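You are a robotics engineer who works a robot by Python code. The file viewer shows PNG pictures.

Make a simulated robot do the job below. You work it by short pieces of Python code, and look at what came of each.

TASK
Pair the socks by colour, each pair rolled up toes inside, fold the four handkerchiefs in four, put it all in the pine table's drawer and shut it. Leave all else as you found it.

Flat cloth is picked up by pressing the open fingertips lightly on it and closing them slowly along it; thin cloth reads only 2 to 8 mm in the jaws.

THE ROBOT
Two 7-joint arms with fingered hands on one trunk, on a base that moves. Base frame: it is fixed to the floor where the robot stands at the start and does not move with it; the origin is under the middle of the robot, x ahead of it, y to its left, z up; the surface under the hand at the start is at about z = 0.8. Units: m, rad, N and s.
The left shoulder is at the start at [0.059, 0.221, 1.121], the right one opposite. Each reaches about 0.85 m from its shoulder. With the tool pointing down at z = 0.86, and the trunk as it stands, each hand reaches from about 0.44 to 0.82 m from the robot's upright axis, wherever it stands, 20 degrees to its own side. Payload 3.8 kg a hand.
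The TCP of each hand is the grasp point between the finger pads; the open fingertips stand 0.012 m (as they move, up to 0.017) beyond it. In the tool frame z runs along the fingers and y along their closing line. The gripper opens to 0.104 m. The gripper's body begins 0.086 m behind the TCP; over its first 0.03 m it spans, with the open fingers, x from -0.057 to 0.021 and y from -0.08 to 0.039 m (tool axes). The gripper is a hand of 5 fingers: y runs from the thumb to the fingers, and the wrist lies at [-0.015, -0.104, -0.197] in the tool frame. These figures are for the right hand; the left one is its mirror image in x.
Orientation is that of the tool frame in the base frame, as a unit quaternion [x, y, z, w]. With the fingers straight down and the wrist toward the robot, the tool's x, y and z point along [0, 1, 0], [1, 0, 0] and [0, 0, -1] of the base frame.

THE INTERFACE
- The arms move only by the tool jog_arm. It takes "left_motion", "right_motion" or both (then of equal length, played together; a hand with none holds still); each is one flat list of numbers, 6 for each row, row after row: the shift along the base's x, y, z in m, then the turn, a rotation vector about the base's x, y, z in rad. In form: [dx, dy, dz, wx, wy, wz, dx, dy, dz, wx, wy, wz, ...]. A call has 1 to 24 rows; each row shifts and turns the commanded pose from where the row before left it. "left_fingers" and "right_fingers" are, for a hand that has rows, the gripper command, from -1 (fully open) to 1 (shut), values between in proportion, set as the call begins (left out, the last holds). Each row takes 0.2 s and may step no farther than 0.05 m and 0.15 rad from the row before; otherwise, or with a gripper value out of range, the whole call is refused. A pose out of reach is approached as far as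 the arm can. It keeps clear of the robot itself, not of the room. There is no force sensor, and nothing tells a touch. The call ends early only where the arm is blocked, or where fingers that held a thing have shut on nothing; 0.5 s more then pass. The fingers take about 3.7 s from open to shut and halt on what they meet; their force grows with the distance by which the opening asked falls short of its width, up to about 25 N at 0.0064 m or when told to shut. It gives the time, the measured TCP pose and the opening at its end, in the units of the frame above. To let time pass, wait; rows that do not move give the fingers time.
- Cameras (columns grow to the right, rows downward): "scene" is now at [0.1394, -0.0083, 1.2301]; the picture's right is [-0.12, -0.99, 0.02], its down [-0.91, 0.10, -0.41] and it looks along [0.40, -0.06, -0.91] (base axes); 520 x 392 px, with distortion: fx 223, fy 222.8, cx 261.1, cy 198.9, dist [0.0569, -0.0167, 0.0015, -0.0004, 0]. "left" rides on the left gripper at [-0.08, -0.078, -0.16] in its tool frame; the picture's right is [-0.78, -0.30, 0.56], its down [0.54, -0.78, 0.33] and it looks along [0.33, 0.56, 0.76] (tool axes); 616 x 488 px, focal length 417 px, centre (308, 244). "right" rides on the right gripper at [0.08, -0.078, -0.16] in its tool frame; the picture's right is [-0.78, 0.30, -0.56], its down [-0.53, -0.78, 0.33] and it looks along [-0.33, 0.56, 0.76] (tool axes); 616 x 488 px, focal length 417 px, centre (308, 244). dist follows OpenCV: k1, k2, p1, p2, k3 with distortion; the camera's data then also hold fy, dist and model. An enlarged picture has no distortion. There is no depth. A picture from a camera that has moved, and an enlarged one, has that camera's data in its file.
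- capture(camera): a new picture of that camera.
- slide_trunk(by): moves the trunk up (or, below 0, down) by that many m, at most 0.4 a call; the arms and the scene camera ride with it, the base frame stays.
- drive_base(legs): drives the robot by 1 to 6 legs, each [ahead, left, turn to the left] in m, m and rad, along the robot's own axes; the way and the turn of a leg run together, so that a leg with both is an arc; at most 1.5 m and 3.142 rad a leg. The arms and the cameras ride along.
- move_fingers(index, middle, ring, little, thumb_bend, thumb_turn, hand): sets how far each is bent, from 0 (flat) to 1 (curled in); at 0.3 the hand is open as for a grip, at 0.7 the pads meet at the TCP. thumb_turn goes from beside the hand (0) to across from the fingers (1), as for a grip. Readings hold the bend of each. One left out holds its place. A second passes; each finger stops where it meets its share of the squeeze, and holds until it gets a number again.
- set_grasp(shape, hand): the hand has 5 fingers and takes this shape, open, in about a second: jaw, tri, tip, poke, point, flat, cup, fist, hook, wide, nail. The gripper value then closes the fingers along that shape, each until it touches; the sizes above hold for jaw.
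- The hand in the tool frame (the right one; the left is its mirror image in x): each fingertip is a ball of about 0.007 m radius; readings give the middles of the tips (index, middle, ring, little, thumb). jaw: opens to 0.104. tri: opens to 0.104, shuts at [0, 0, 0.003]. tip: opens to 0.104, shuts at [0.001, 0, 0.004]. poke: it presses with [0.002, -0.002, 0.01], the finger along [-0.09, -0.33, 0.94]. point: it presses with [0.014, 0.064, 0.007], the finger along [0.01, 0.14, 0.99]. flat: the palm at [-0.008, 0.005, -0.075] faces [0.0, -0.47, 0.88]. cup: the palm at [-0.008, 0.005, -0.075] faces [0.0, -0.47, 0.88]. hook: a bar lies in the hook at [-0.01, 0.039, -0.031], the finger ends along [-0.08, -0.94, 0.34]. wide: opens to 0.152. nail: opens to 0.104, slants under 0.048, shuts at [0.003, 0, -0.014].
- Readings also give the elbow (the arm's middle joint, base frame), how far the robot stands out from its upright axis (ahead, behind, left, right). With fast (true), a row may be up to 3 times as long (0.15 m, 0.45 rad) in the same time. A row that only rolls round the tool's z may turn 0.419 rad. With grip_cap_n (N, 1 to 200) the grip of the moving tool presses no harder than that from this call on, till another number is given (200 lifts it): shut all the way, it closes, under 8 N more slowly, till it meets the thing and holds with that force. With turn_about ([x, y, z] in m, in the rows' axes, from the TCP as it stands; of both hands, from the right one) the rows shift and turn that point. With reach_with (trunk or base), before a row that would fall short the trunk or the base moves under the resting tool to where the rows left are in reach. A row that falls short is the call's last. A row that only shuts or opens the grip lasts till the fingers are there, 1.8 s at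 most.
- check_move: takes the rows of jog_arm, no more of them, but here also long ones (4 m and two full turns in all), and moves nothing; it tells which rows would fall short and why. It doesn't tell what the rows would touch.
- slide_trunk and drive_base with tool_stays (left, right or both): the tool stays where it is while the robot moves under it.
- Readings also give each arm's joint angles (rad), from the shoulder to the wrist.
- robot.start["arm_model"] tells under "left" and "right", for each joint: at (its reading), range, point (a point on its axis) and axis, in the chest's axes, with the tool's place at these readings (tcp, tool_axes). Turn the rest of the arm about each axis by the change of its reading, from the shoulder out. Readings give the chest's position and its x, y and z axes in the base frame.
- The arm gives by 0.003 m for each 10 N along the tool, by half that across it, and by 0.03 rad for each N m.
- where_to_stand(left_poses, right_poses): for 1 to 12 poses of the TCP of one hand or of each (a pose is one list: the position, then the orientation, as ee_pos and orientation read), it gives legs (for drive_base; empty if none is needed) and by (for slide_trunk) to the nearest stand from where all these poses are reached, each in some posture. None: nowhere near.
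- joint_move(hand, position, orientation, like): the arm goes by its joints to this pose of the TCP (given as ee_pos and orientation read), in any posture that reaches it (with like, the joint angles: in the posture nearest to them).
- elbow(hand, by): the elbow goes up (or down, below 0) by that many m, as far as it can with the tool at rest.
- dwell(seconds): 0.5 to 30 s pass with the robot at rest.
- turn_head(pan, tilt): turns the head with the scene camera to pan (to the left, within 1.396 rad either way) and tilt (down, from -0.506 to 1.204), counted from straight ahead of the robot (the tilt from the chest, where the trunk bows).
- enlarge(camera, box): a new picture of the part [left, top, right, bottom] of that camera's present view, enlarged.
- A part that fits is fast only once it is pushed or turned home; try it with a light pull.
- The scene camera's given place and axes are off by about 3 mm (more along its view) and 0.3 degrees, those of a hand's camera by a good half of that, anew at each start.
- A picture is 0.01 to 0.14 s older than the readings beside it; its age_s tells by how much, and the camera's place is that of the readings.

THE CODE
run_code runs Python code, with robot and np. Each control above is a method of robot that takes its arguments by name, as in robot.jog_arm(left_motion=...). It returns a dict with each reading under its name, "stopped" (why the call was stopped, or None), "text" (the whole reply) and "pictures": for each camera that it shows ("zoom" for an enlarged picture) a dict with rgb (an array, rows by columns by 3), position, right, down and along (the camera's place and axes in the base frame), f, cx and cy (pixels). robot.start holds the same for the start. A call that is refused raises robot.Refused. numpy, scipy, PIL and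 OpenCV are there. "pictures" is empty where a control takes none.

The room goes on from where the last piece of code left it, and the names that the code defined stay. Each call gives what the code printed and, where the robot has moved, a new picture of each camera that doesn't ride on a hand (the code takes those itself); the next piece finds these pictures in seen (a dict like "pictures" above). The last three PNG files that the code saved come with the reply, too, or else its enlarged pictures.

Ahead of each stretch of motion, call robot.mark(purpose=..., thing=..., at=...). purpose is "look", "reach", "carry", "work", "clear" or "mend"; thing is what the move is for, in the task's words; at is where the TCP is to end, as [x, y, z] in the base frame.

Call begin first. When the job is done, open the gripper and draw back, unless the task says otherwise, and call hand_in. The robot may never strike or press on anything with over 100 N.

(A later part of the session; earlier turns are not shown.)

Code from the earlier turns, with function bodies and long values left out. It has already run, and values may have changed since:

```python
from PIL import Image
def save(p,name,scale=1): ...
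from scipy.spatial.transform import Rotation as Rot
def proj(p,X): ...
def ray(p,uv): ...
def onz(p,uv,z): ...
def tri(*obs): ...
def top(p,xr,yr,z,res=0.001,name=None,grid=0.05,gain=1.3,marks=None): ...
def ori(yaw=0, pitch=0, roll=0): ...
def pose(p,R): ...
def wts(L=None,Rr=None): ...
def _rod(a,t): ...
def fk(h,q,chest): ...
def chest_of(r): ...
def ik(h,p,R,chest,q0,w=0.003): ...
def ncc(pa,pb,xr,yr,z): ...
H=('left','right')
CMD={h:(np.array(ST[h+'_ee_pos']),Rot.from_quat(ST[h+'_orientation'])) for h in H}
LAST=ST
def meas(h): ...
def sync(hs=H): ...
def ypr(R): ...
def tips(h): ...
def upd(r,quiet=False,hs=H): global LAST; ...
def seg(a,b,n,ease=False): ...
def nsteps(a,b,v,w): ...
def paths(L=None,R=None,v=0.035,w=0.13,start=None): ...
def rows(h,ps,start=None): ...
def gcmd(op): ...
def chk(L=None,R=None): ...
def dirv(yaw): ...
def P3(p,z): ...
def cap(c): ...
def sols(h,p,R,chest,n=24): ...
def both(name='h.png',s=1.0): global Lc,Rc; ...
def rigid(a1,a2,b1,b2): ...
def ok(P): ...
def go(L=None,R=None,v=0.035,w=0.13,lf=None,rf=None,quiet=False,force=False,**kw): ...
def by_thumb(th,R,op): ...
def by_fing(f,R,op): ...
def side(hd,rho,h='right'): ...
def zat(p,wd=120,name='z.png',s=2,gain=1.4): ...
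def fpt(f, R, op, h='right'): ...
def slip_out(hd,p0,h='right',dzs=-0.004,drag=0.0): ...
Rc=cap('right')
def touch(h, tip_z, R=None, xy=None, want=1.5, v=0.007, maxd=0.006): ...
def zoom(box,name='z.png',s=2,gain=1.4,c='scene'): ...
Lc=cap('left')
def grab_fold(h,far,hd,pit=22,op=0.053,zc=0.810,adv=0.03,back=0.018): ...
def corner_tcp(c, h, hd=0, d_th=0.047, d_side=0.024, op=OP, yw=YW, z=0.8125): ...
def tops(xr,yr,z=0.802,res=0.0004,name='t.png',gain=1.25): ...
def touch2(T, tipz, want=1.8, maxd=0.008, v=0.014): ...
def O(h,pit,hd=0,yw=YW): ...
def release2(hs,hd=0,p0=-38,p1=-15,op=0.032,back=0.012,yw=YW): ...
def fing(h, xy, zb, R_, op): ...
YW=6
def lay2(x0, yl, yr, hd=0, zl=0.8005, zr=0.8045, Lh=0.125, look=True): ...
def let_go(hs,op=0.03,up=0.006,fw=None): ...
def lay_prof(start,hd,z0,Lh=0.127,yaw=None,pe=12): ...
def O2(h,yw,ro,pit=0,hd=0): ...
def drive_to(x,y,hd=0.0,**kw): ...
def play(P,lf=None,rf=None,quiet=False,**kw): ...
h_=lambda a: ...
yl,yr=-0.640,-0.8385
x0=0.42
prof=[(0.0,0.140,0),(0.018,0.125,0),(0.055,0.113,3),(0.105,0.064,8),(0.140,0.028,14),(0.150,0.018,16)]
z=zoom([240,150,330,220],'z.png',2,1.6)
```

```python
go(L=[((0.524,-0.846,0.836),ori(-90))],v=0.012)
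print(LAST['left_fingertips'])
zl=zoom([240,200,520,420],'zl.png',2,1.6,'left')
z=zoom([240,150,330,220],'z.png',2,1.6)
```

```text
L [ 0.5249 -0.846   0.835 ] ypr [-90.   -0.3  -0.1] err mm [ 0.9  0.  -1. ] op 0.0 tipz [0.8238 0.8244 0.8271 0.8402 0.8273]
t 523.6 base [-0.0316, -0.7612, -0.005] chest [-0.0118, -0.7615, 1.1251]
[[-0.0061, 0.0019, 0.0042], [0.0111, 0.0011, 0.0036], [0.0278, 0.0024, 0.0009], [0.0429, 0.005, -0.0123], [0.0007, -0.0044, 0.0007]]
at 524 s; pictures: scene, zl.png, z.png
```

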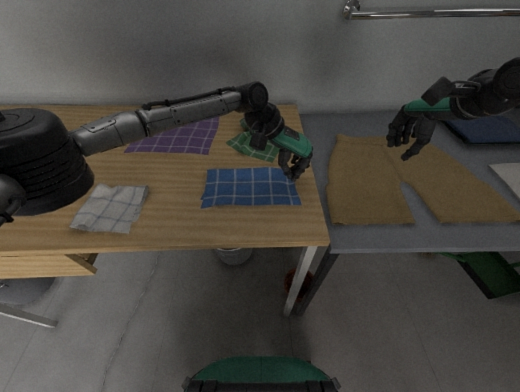

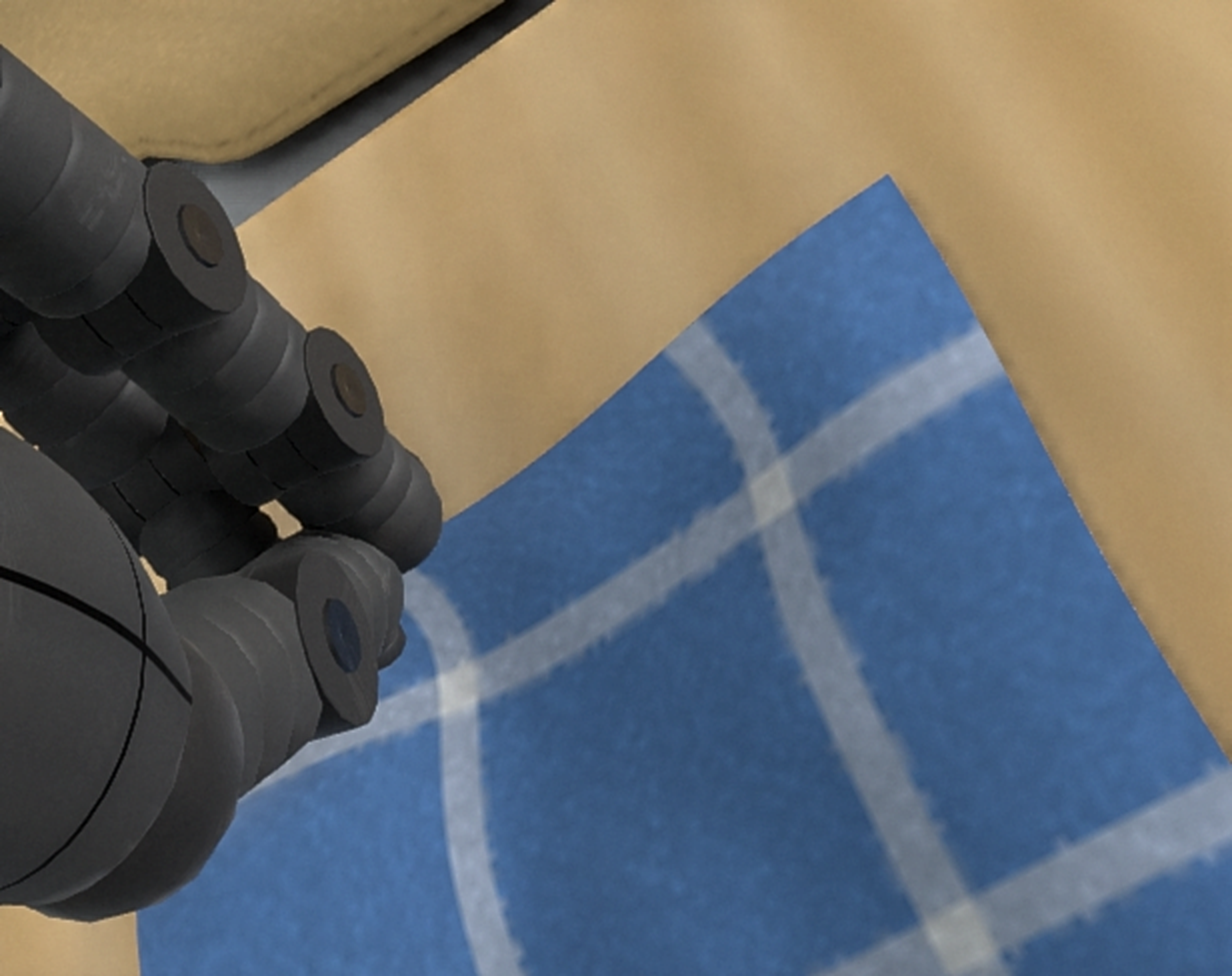

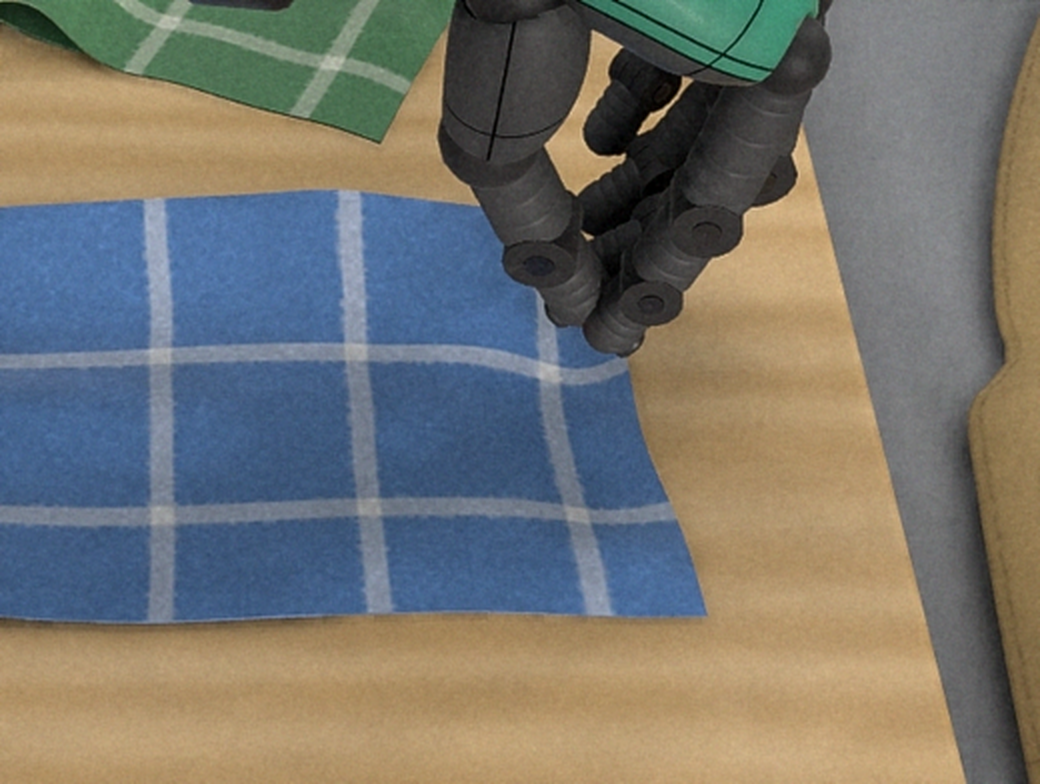

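```python
z=zoom([190,150,330,230],'z0.png',2,1.4)
top(z,(0.42,0.62),(-0.90,-0.58),0.805,0.0004,'t0.png',gain=1.4)
robot.mark(purpose='reach',thing='blue handkerchief',at=[0.526,-0.728,0.812])
go(L=[((0.525,-0.80,0.855),ori(-90)),((0.526,-0.730,0.85),ori(-90))],v=0.025,lf=gcmd(0.03))
both()
top(Lc,(0.43,0.61),(-0.89,-0.65),0.805,0.0003,'t.png',gain=1.25,marks=[t[:2] for t in tips('left')]+[meas('left')[0][:2]])
```

```text
L [ 0.5263 -0.7297  0.8485] ypr [-90.   -0.3  -0.1] err mm [ 0.3  0.3 -1.5] op 0.029 tipz [0.8384 0.8375 0.8421 0.8533 0.8386]
t 525.0 base [-0.0316, -0.7612, -0.005] chest [-0.0118, -0.7611, 1.125]
at 525 s; pictures: scene, t0.png, h.png, t.png
```

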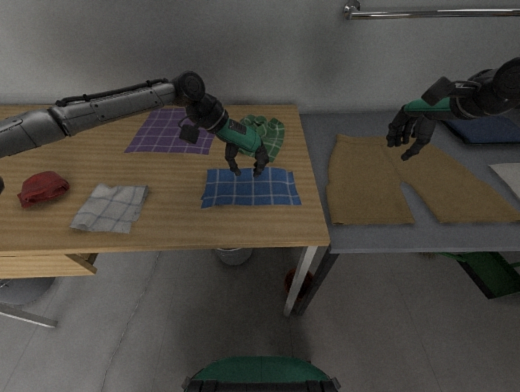

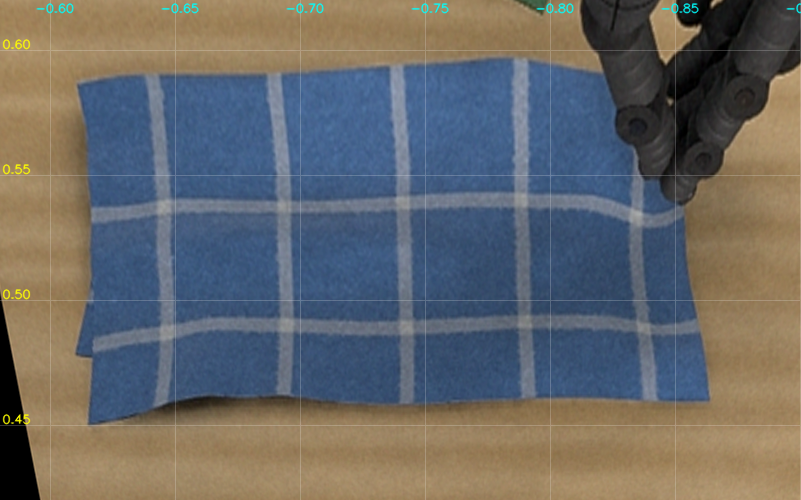

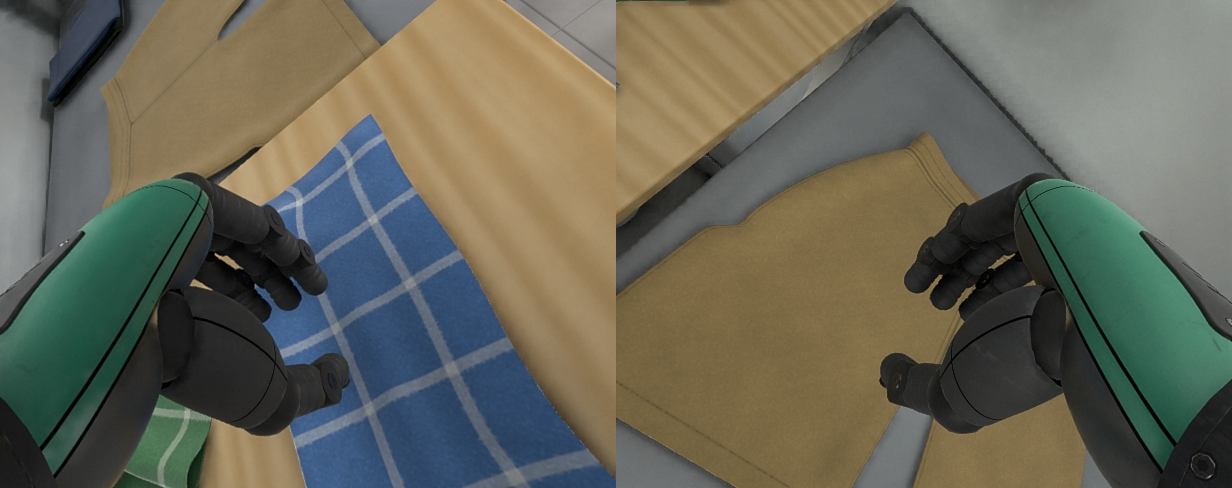

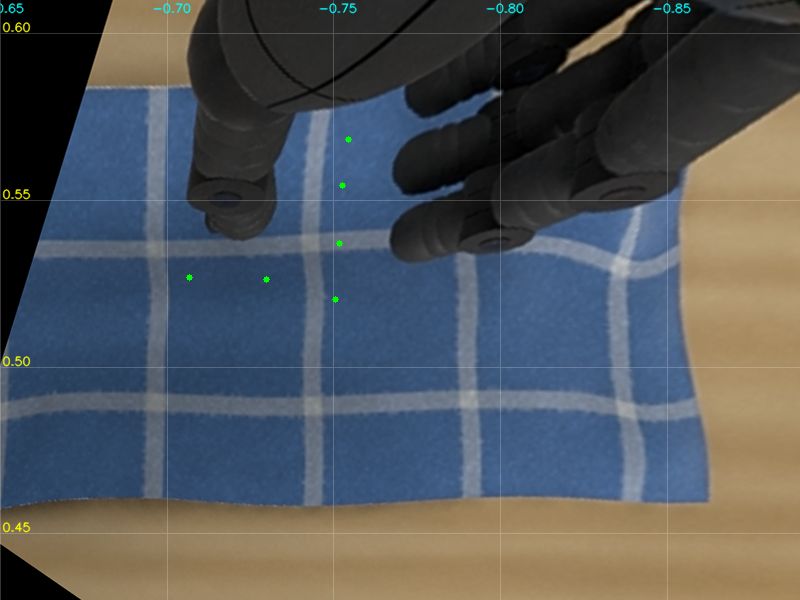

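```python
touch2({'left':((0.526,-0.7295),ori(-90))},{'left':0.7998},want=1.4)
robot.mark(purpose='work',thing='blue handkerchief',at=[0.54,-0.58,0.818])
play({'left':[CMD['left']]*6},lf=1,grip_cap_n=10)
print(LAST['left_fingertips'])
zl=zoom([240,150,560,420],'zl.png',2,1.6,'left')
go(L=[((0.526,-0.730,0.85),ori(-90))],v=0.015)
z=zoom([190,130,330,230],'z.png',2,1.4)
```

```text
left give 1.0 cmd z 0.8109 tipz [0.8018 0.8009 0.8054 0.8166 0.802 ]
L [ 0.5264 -0.7309  0.8127] ypr [-90.   -0.5   0. ] err mm [ 0.4 -1.4  1.8] op 0.0 tipz [0.8018 0.8002 0.8051 0.8181 0.8023]
t 529.0 base [-0.0316, -0.7612, -0.005] chest [-0.0127, -0.7615, 1.1252]
[[-0.0063, 0.004, 0.0039], [0.0115, 0.0046, 0.0055], [0.0279, -0.0003, 0.0006], [0.0436, 0.0018, -0.0124], [-0.0001, -0.0087, 0.0033]]
L [ 0.5269 -0.7301  0.8478] ypr [-90.   -0.2  -0.2] err mm [ 0.9 -0.1 -2.2] op 0.0 tipz [0.8369 0.8358 0.8401 0.853  0.8375]
t 530.1 base [-0.0316, -0.7612, -0.005] chest [-0.0122, -0.7613, 1.1259]
at 530 s; pictures: scene, zl.png, z.png
```

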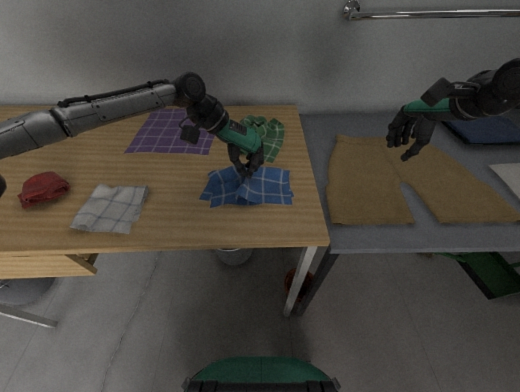

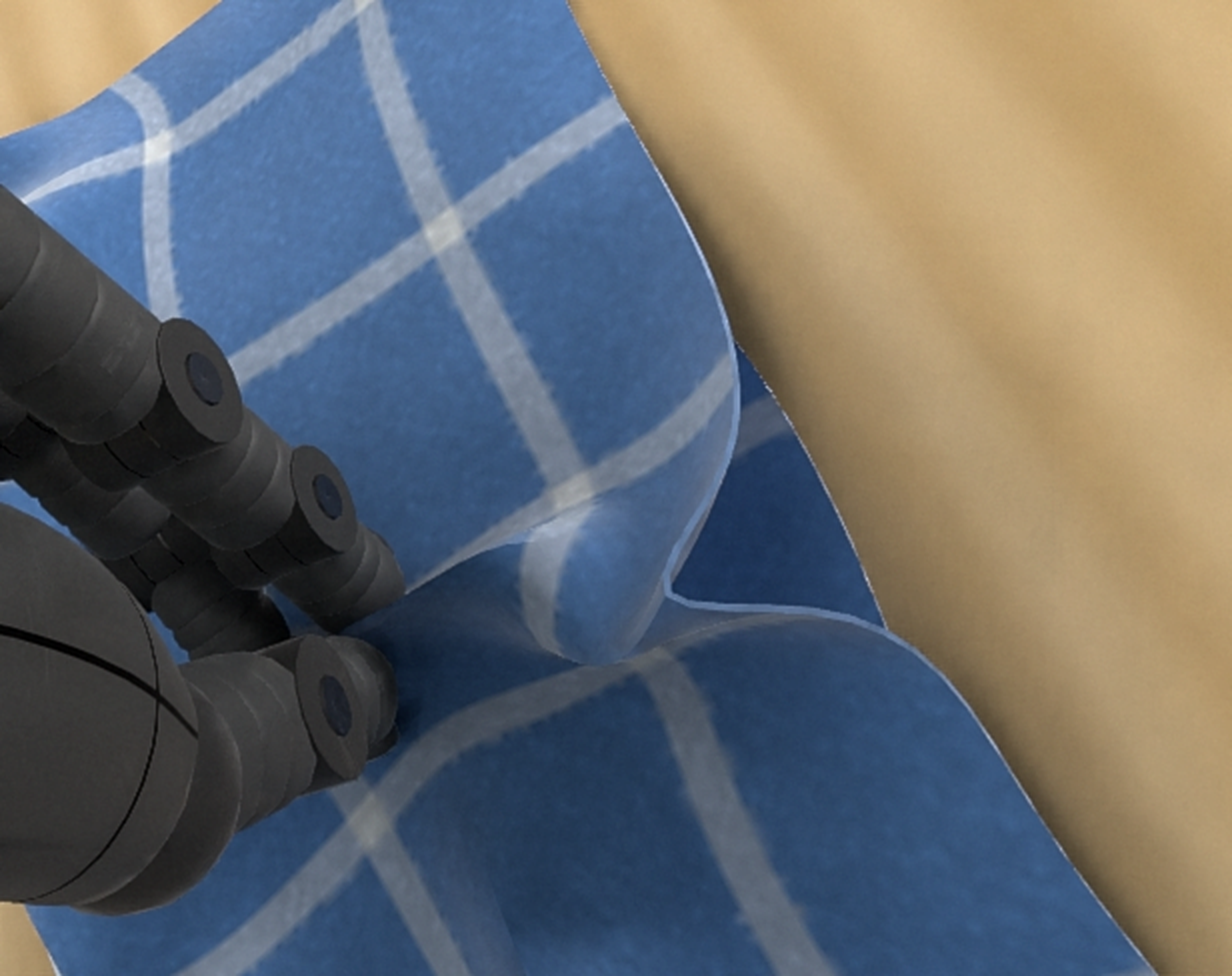

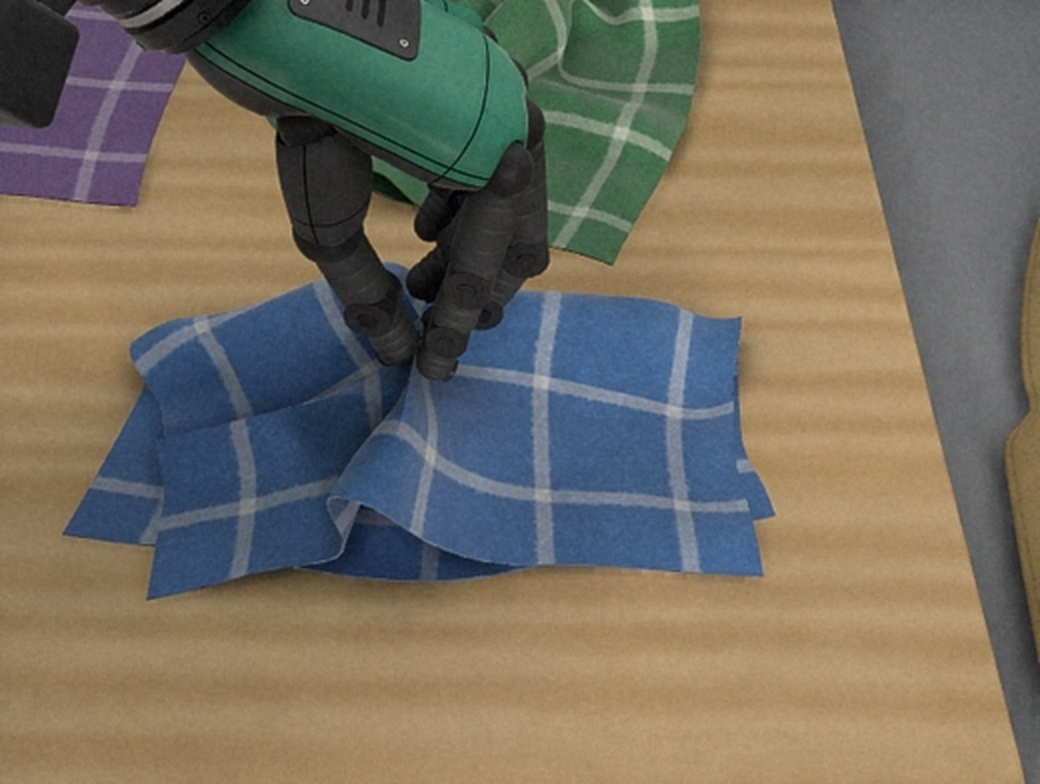

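```python
robot.mark(purpose='mend',thing='blue handkerchief',at=[0.538,-0.722,0.815])
go(L=[((0.536,-0.726,0.83),ori(-90)),((0.540,-0.720,0.8145),ori(-90))],v=0.01)
play({'left':[CMD['left']]*8},lf=gcmd(0.045))
z=zoom([190,130,330,230],'z.png',2,1.4)
both()
```

```text
L [ 0.5401 -0.7212  0.8138] ypr [-90.   -0.2  -0.2] err mm [ 0.1 -1.2 -0.7] op 0.0 tipz [0.8029 0.8029 0.8061 0.819  0.8035]
t 531.8 base [-0.0316, -0.7612, -0.005] chest [-0.0126, -0.7614, 1.126]
L [ 0.5406 -0.72    0.8128] ypr [-90.   -0.2  -0.2] err mm [ 0.6  0.  -1.7] op 0.0447 tipz [0.8018 0.8016 0.8058 0.8169 0.8028]
t 534.4 base [-0.0316, -0.7612, -0.005] chest [-0.0122, -0.7613, 1.126]
at 534 s; pictures: scene, z.png, h.png
```

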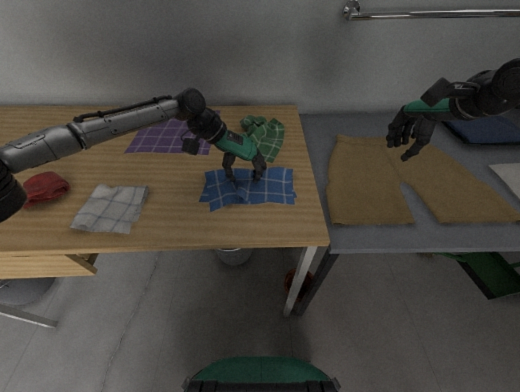

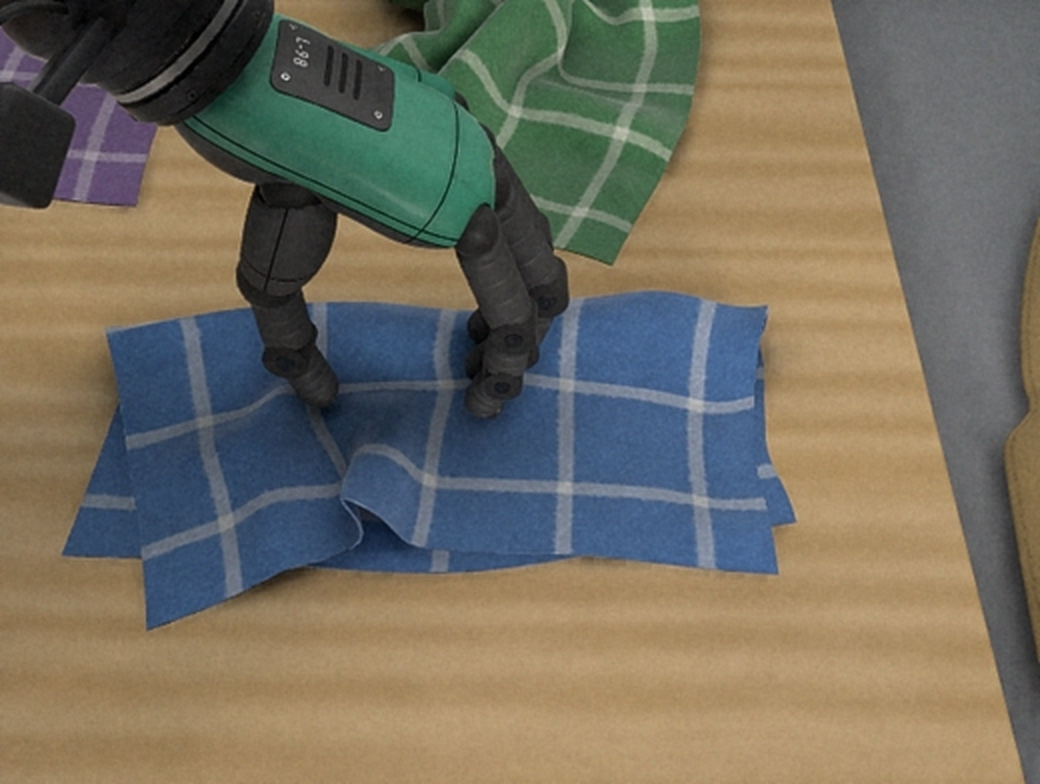

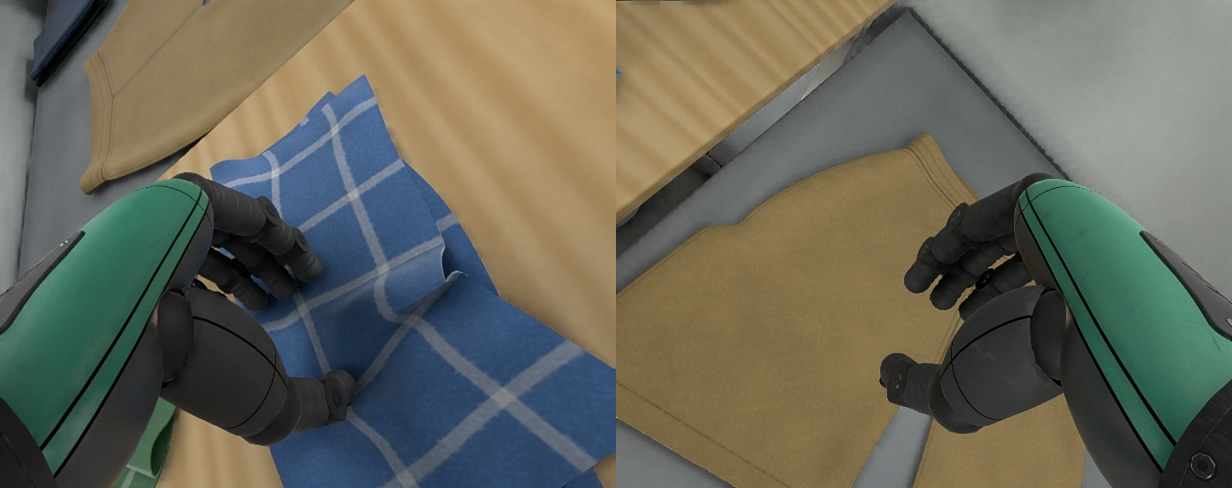

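```python
im=top(Lc,(0.43,0.61),(-0.89,-0.65),0.805,0.0003,'t.png',gain=1.25,marks=[t[:2] for t in tips('left')])
go(L=[((0.538,-0.722,0.826),ori(-90))],v=0.012,quiet=True)
go(L=[((0.529,-0.733,0.826),ori(-90))],v=0.005,lf=gcmd(0.032),quiet=True)
touch2({'left':((0.529,-0.733),ori(-90))},{'left':0.7984},want=2.4)
both('h0.png')
robot.mark(purpose='work',thing='blue handkerchief',at=[0.54,-0.58,0.818])
play({'left':[CMD['left']]*6},lf=1,grip_cap_n=16)
print(LAST['left_fingertips'])
go(L=[((0.529,-0.733,0.838),ori(-90))],v=0.012)
z=zoom([190,130,330,230],'z.png',2,1.4)
```

```text
left give 2.4 cmd z 0.8096 tipz [0.801  0.8011 0.8054 0.8172 0.8019]
L [ 0.5299 -0.7334  0.8115] ypr [-90.   -0.2   0. ] err mm [ 0.9 -0.4  1.9] op 0.0 tipz [0.8013 0.8018 0.804  0.8166 0.8009]
t 539.9 base [-0.0316, -0.7612, -0.005] chest [-0.013, -0.7611, 1.1256]
[[-0.0079, -0.0017, 0.0032], [0.0115, 0.0007, 0.0027], [0.028, -0.0002, 0.0005], [0.0434, 0.0023, -0.0121], [0.0003, -0.0122, 0.0036]]
L [ 0.5296 -0.7334  0.8363] ypr [-90.   -0.2  -0.2] err mm [ 0.6 -0.4 -1.7] op 0.0 tipz [0.8254 0.825  0.8287 0.8412 0.8271]
t 541.0 base [-0.0316, -0.7612, -0.005] chest [-0.0119, -0.7613, 1.1257]
at 541 s; pictures: scene, t.png, h0.png, z.png
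```

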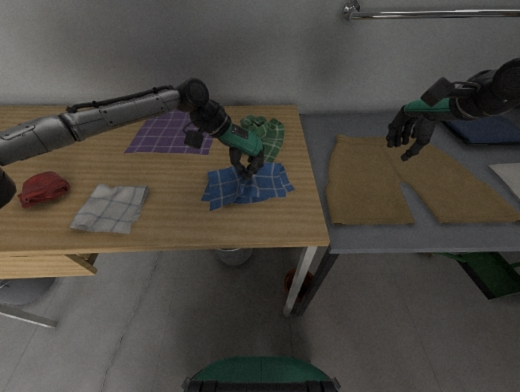

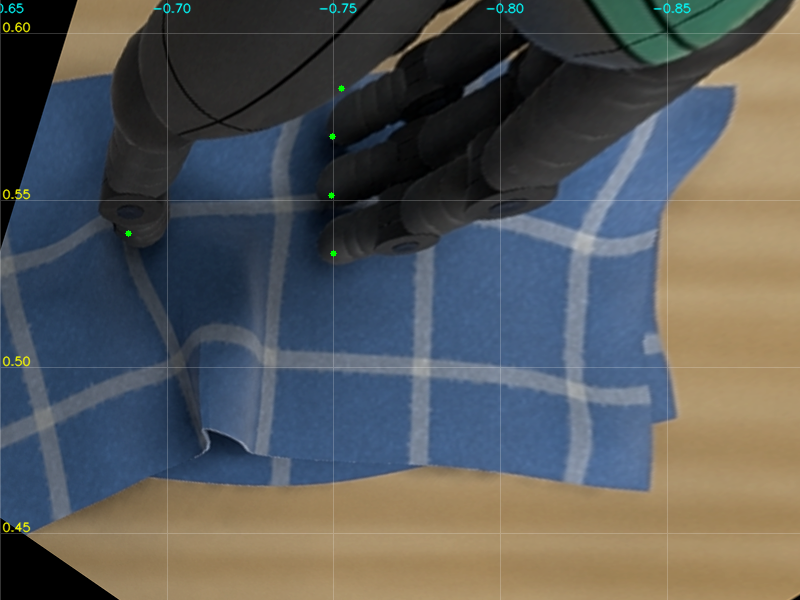

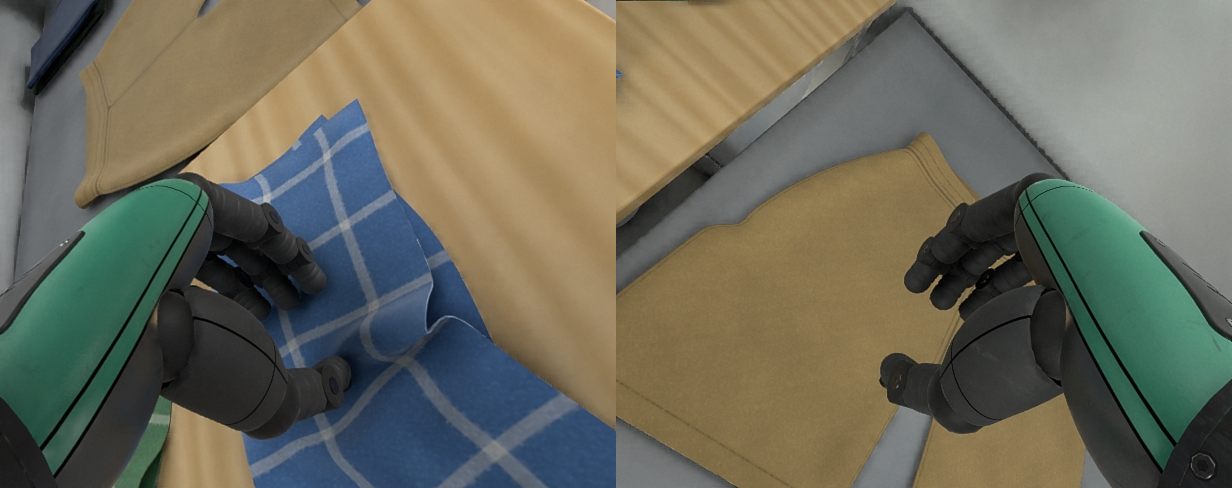

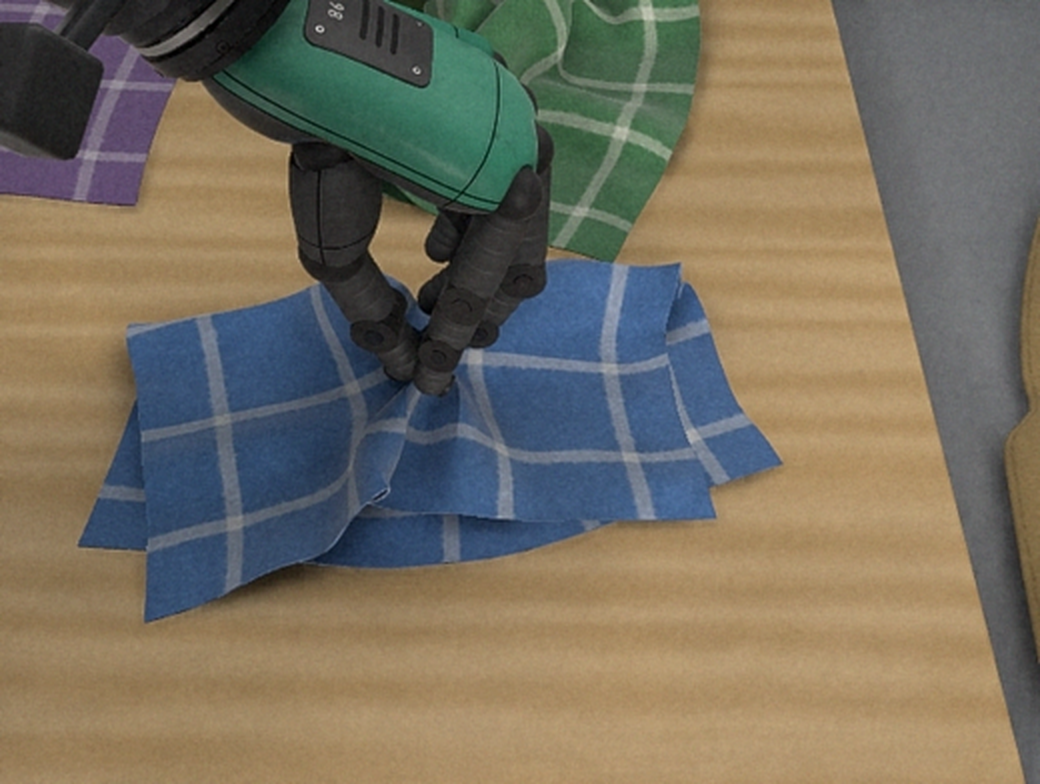

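```python
robot.mark(purpose='mend',thing='blue handkerchief',at=[0.533,-0.733,0.815])
go(L=[((0.533,-0.733,0.8145),ori(-90))],v=0.01,quiet=True)
play({'left':[CMD['left']]*9},lf=gcmd(0.055),quiet=True)
z=zoom([190,130,330,230],'z0.png',2,1.4)
Rn=Rot.from_euler('y',-7,degrees=True)*ori(90)
print(Rn.apply([0,0,-1]))
go(L=[((0.54,-0.732,0.84),ori(-90)),((0.575,-0.732,0.85),ori(-90))],R=[((0.50,-1.02,0.93),ori(25)),((0.455,-0.86,0.89),Rn)],v=[0.03,0.04],w=0.15,quiet=True,rf=gcmd(0.03))
go(L=[((0.578,-0.732,0.85),ori(-90))],R=[((0.462,-0.738,0.853),Rn)],v=0.03,lf=gcmd(0.032))
z=zoom([190,130,330,230],'z.png',2,1.4)
both()
```

```text
[-0.1219  0.      0.9925]
L [ 0.5786 -0.733   0.8485] ypr [-90.   -0.2  -0.2] err mm [ 0.6 -1.  -1.5] op 0.0319 tipz [0.8375 0.837  0.8408 0.8533 0.8387]
R [ 0.4621 -0.7377  0.8518] ypr [89.9  0.1 -6.8] err mm [ 0.1  0.3 -1.2] op 0.031 tipz [0.8395 0.842  0.8481 0.8613 0.8417]
t 549.0 base [-0.0316, -0.7612, -0.005] chest [-0.0116, -0.7612, 1.1245]
at 549 s; pictures: scene, z0.png, z.png, h.png
```

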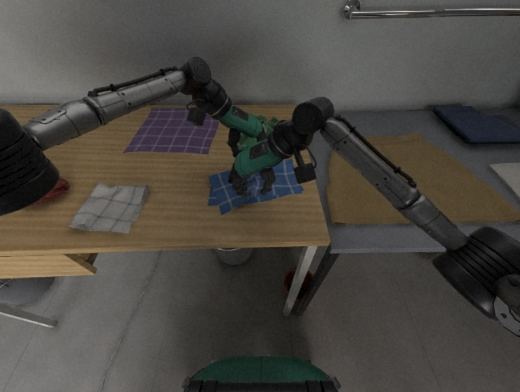

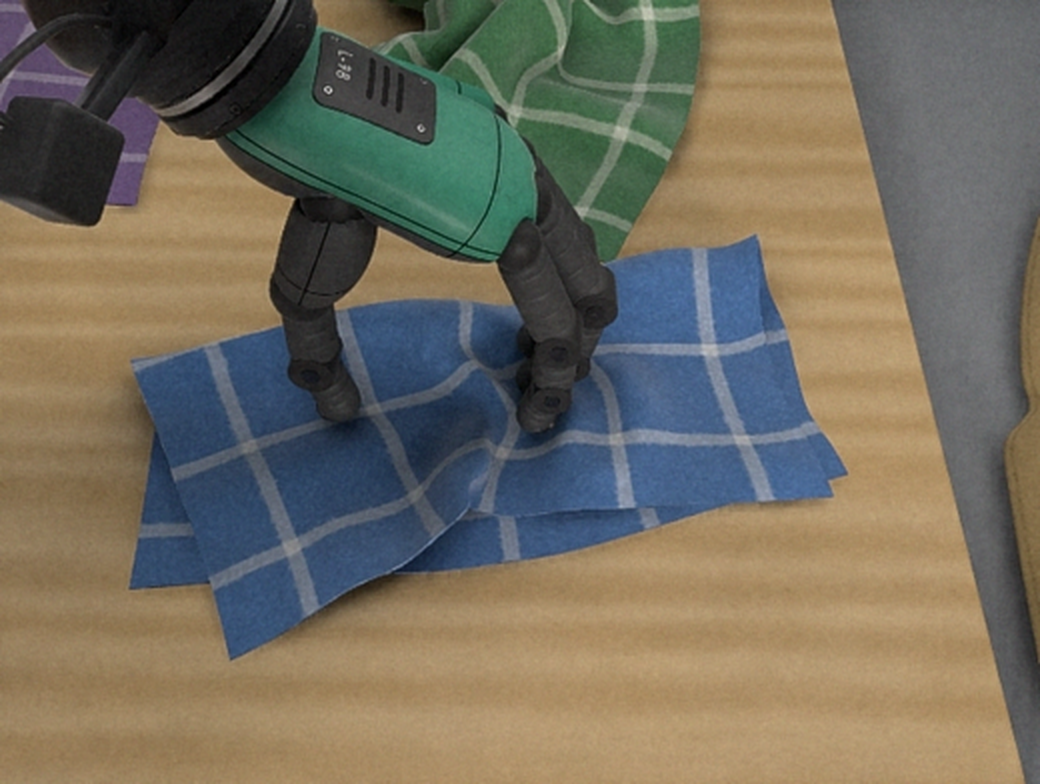

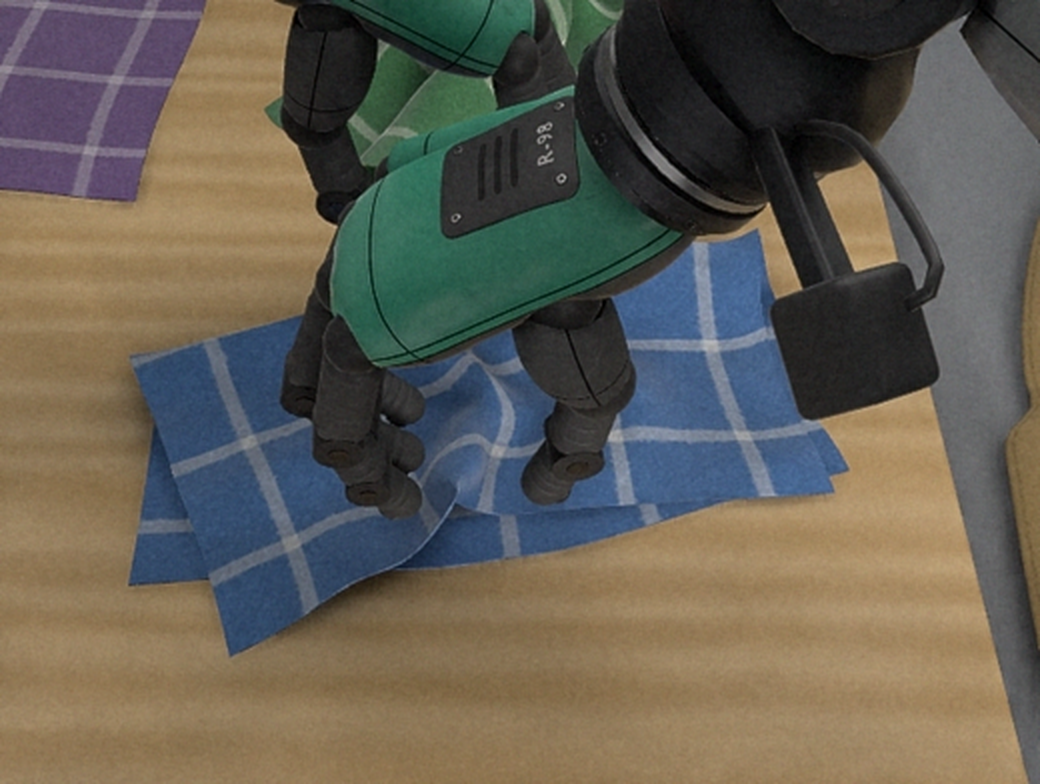

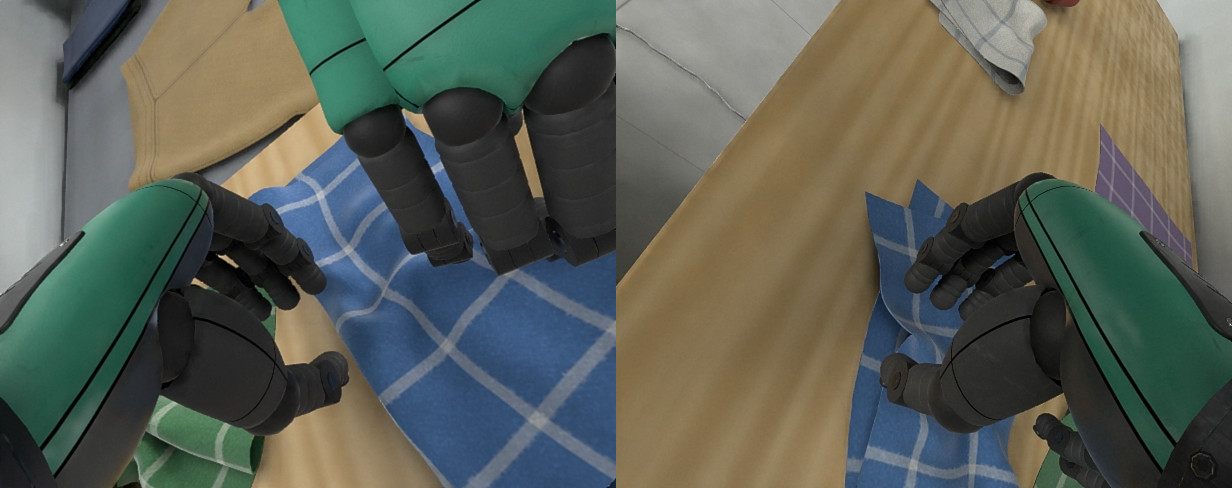

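```python
a=top(Lc,(0.43,0.63),(-0.86,-0.64),0.806,0.0004,None,gain=1.3,marks=[t[:2] for t in tips('left')])
b=top(Rc,(0.43,0.63),(-0.86,-0.64),0.806,0.0004,None,gain=1.3,marks=[t[:2] for t in tips('right')])
Image.fromarray(np.hstack([a,b])).save('t.png')
top(z,(0.41,0.63),(-0.90,-0.60),0.805,0.0004,'t0.png',gain=1.4)
```

```text
at 549 s; pictures: t.png, t0.png
```

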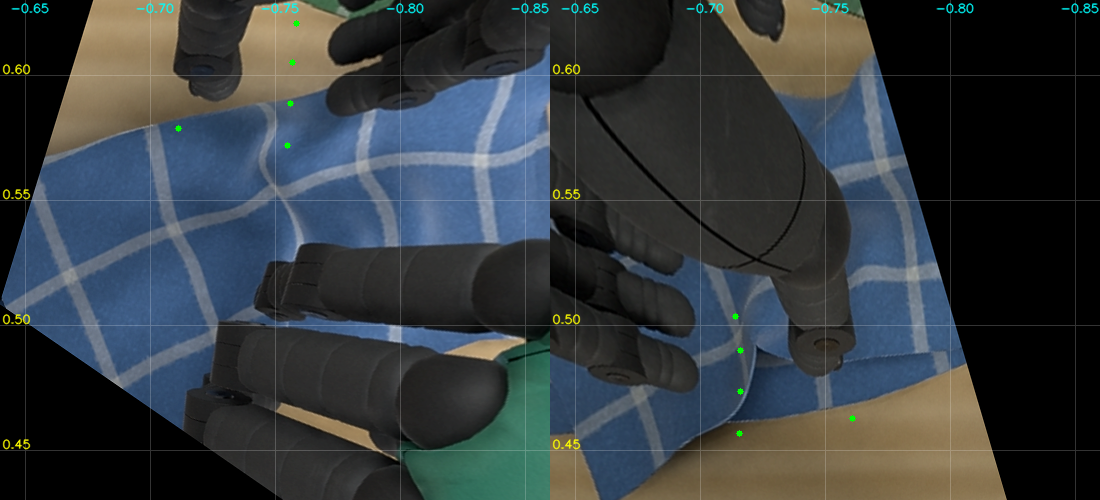

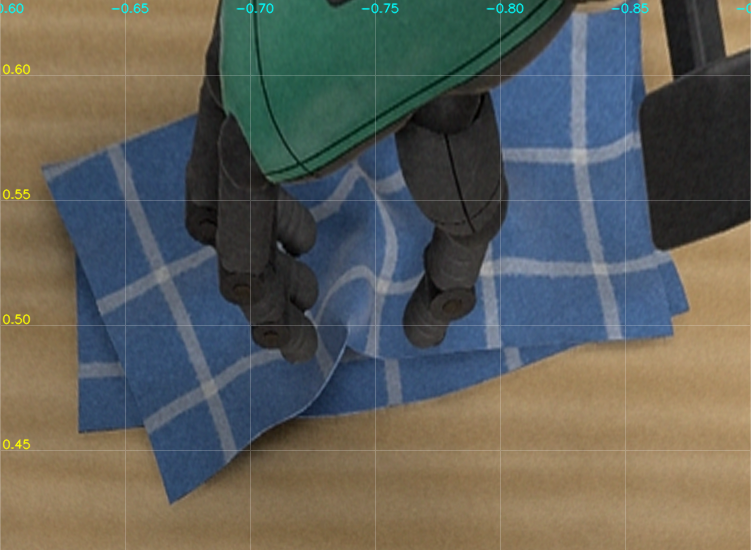

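```python
Rf=ori(-82); Rn=Rot.from_euler('z',8,degrees=True)*Rot.from_euler('y',-5,degrees=True)*ori(90)
go(L=[((0.567,-0.739,0.835),Rf)],R=[((0.4765,-0.7465,0.838),Rn)],v=0.015,quiet=True,rf=gcmd(0.028))
touch2({'left':((0.567,-0.739),Rf),'right':((0.4765,-0.7465),Rn)},{'left':0.7988,'right':0.8025},want=2.0)
both('h0.png')
robot.mark(purpose='work',thing='blue handkerchief',at=[0.56,-0.58,0.818])
play({h:[CMD[h]]*6 for h in H},lf=1,rf=1,grip_cap_n=16)
print(LAST['left_fingertips'],LAST['right_fingertips'])
go(L=[((0.567,-0.739,0.838),Rf)],R=[((0.4765,-0.7465,0.842),Rn)],v=0.012)
z=zoom([190,130,330,230],'z.png',2,1.4)
both()
```

```text
left give 1.6 cmd z 0.8102 tipz [0.8008 0.801  0.8038 0.8167 0.8016]
right give 2.4 cmd z 0.8142 tipz [0.8063 0.8064 0.8125 0.8259 0.8058]
L [ 0.568  -0.7408  0.8133] ypr [-82.3  -0.3  -0. ] err mm [ 1.  -1.8  3.1] op 0.0 tipz [0.803  0.8014 0.8066 0.818  0.8019]
R [ 0.4757 -0.7463  0.8171] ypr [98.  -0.2 -5.4] err mm [-0.8  0.2  2.9] op 0.0 tipz [0.8041 0.8072 0.813  0.8263 0.808 ]
t 553.8 base [-0.0316, -0.7612, -0.005] chest [-0.0132, -0.7616, 1.1255]
[[-0.0084, 0.0025, 0.0033], [0.0101, 0.0032, 0.0049], [0.0283, 0.0011, -0.0003], [0.0417, 0.001, -0.0117], [-0.0014, -0.011, 0.0043]] [[0.005, 0.0047, 0.0056], [-0.0104, -0.0013, 0.0039], [-0.0283, -0.0013, -0.0002], [-0.043, 0.0023, -0.0122], [-0.0016, -0.0013, 0.0023]]
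L [ 0.5675 -0.7392  0.8361] ypr [-82.3  -0.1  -0.4] err mm [ 0.5 -0.2 -1.9] op 0.0 tipz [0.8259 0.8241 0.8292 0.8405 0.8248]
R [ 0.4766 -0.7469  0.8412] ypr [98.1  0.1 -5.2] err mm [ 0.1 -0.4 -0.8] op 0.0 tipz [0.8282 0.8313 0.8369 0.8502 0.8321]
t 555.0 base [-0.0317, -0.7612, -0.005] chest [-0.0119, -0.7613, 1.1252]
at 556 s; pictures: scene, h0.png, z.png, h.png
```

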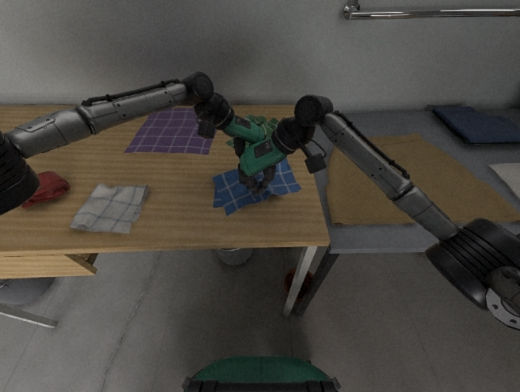

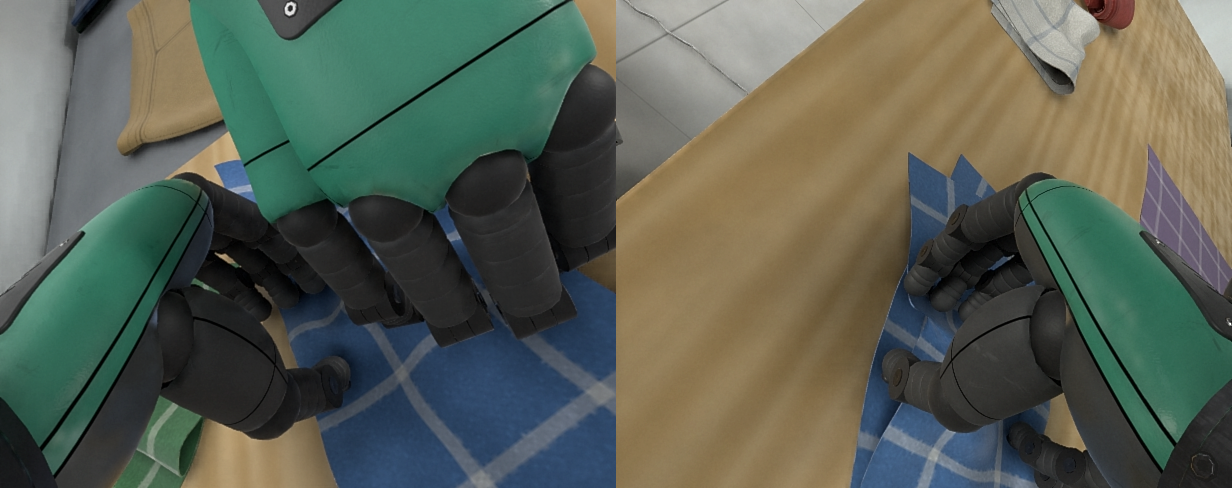

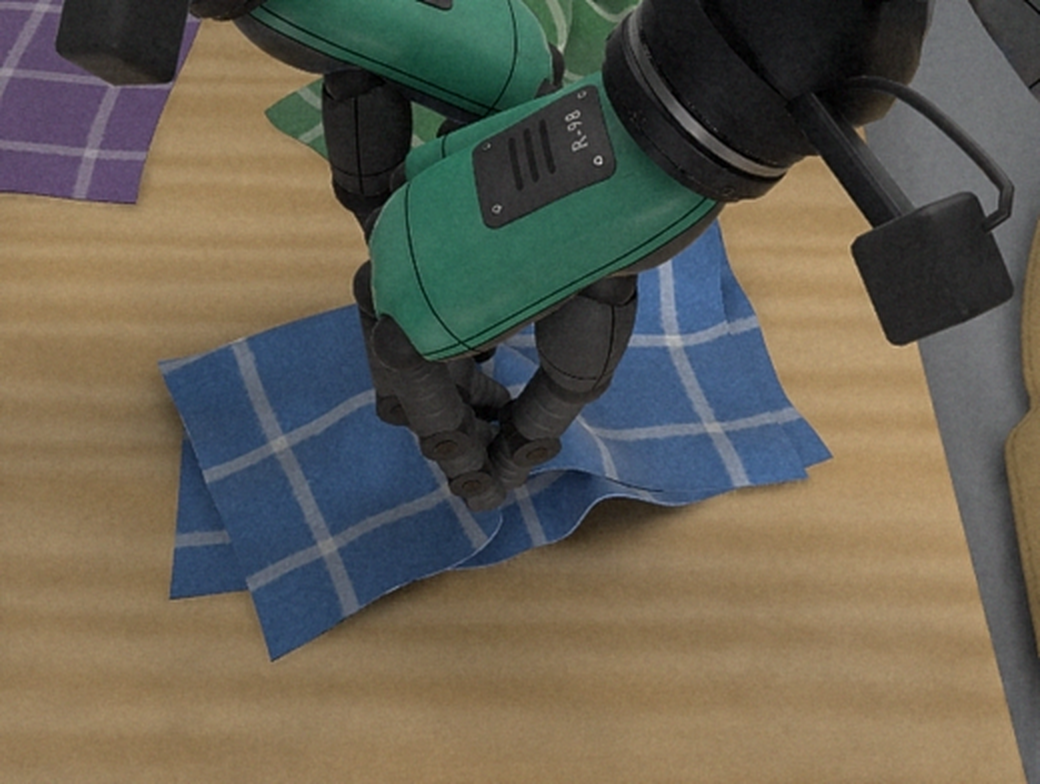

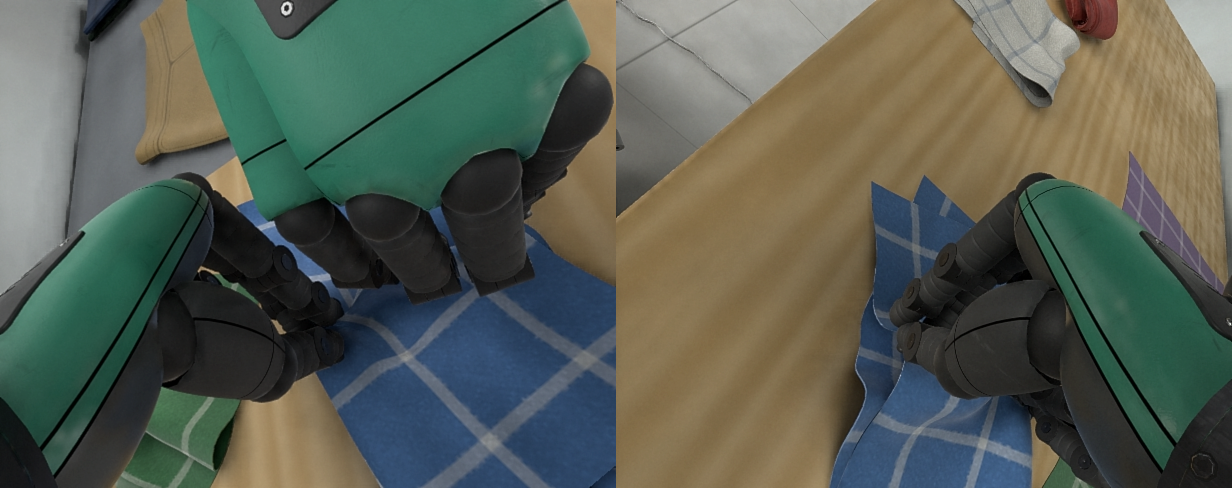

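```python
robot.mark(purpose='mend',thing='blue handkerchief',at=[0.52,-0.735,0.815])
play({'right':[(CMD['right'][0]+[0,0,0.004*i],Rn) for i in range(1,5)]},rf=gcmd(0.03),quiet=True)
go(R=[((0.455,-0.80,0.89),Rn),((0.48,-0.93,0.90),ori(40))],v=0.04,w=0.15,quiet=True)
go(L=[((0.54,-0.737,0.828),ori(-88)),((0.525,-0.735,0.8145),ori(-93))],v=0.014,quiet=True)
play({'left':[CMD['left']]*6},lf=gcmd(0.036),quiet=True)
go(L=[((0.525,-0.73,0.85),ori(-85)),((0.525,-0.655,0.86),ori(-10))],R=[((0.51,-0.91,0.89),ori(30)),((0.545,-0.85,0.865),ori(10))],v=0.035,w=0.15,lf=gcmd(0.03))
z=zoom([190,130,330,235],'z.png',2,1.4)
both()
tops((0.44,0.62),((-0.76,-0.58),(-0.92,-0.74)),z=0.810,res=0.0003)
```

```text
L [ 0.5261 -0.6561  0.8582] ypr [-10.1  -0.4  -0.3] err mm [ 1.1 -1.1 -1.8] op 0.0293 tipz [0.8479 0.8471 0.852  0.8629 0.8485]
R [ 0.5455 -0.8493  0.8642] ypr [10.   0.1  0.1] err mm [ 0.5  0.7 -0.8] op 0.0284 tipz [0.8527 0.8534 0.8573 0.869  0.8544]
t 565.7 base [-0.0316, -0.7612, -0.005] chest [-0.012, -0.7614, 1.1258]
at 566 s; pictures: scene, z.png, h.png, t.png
```

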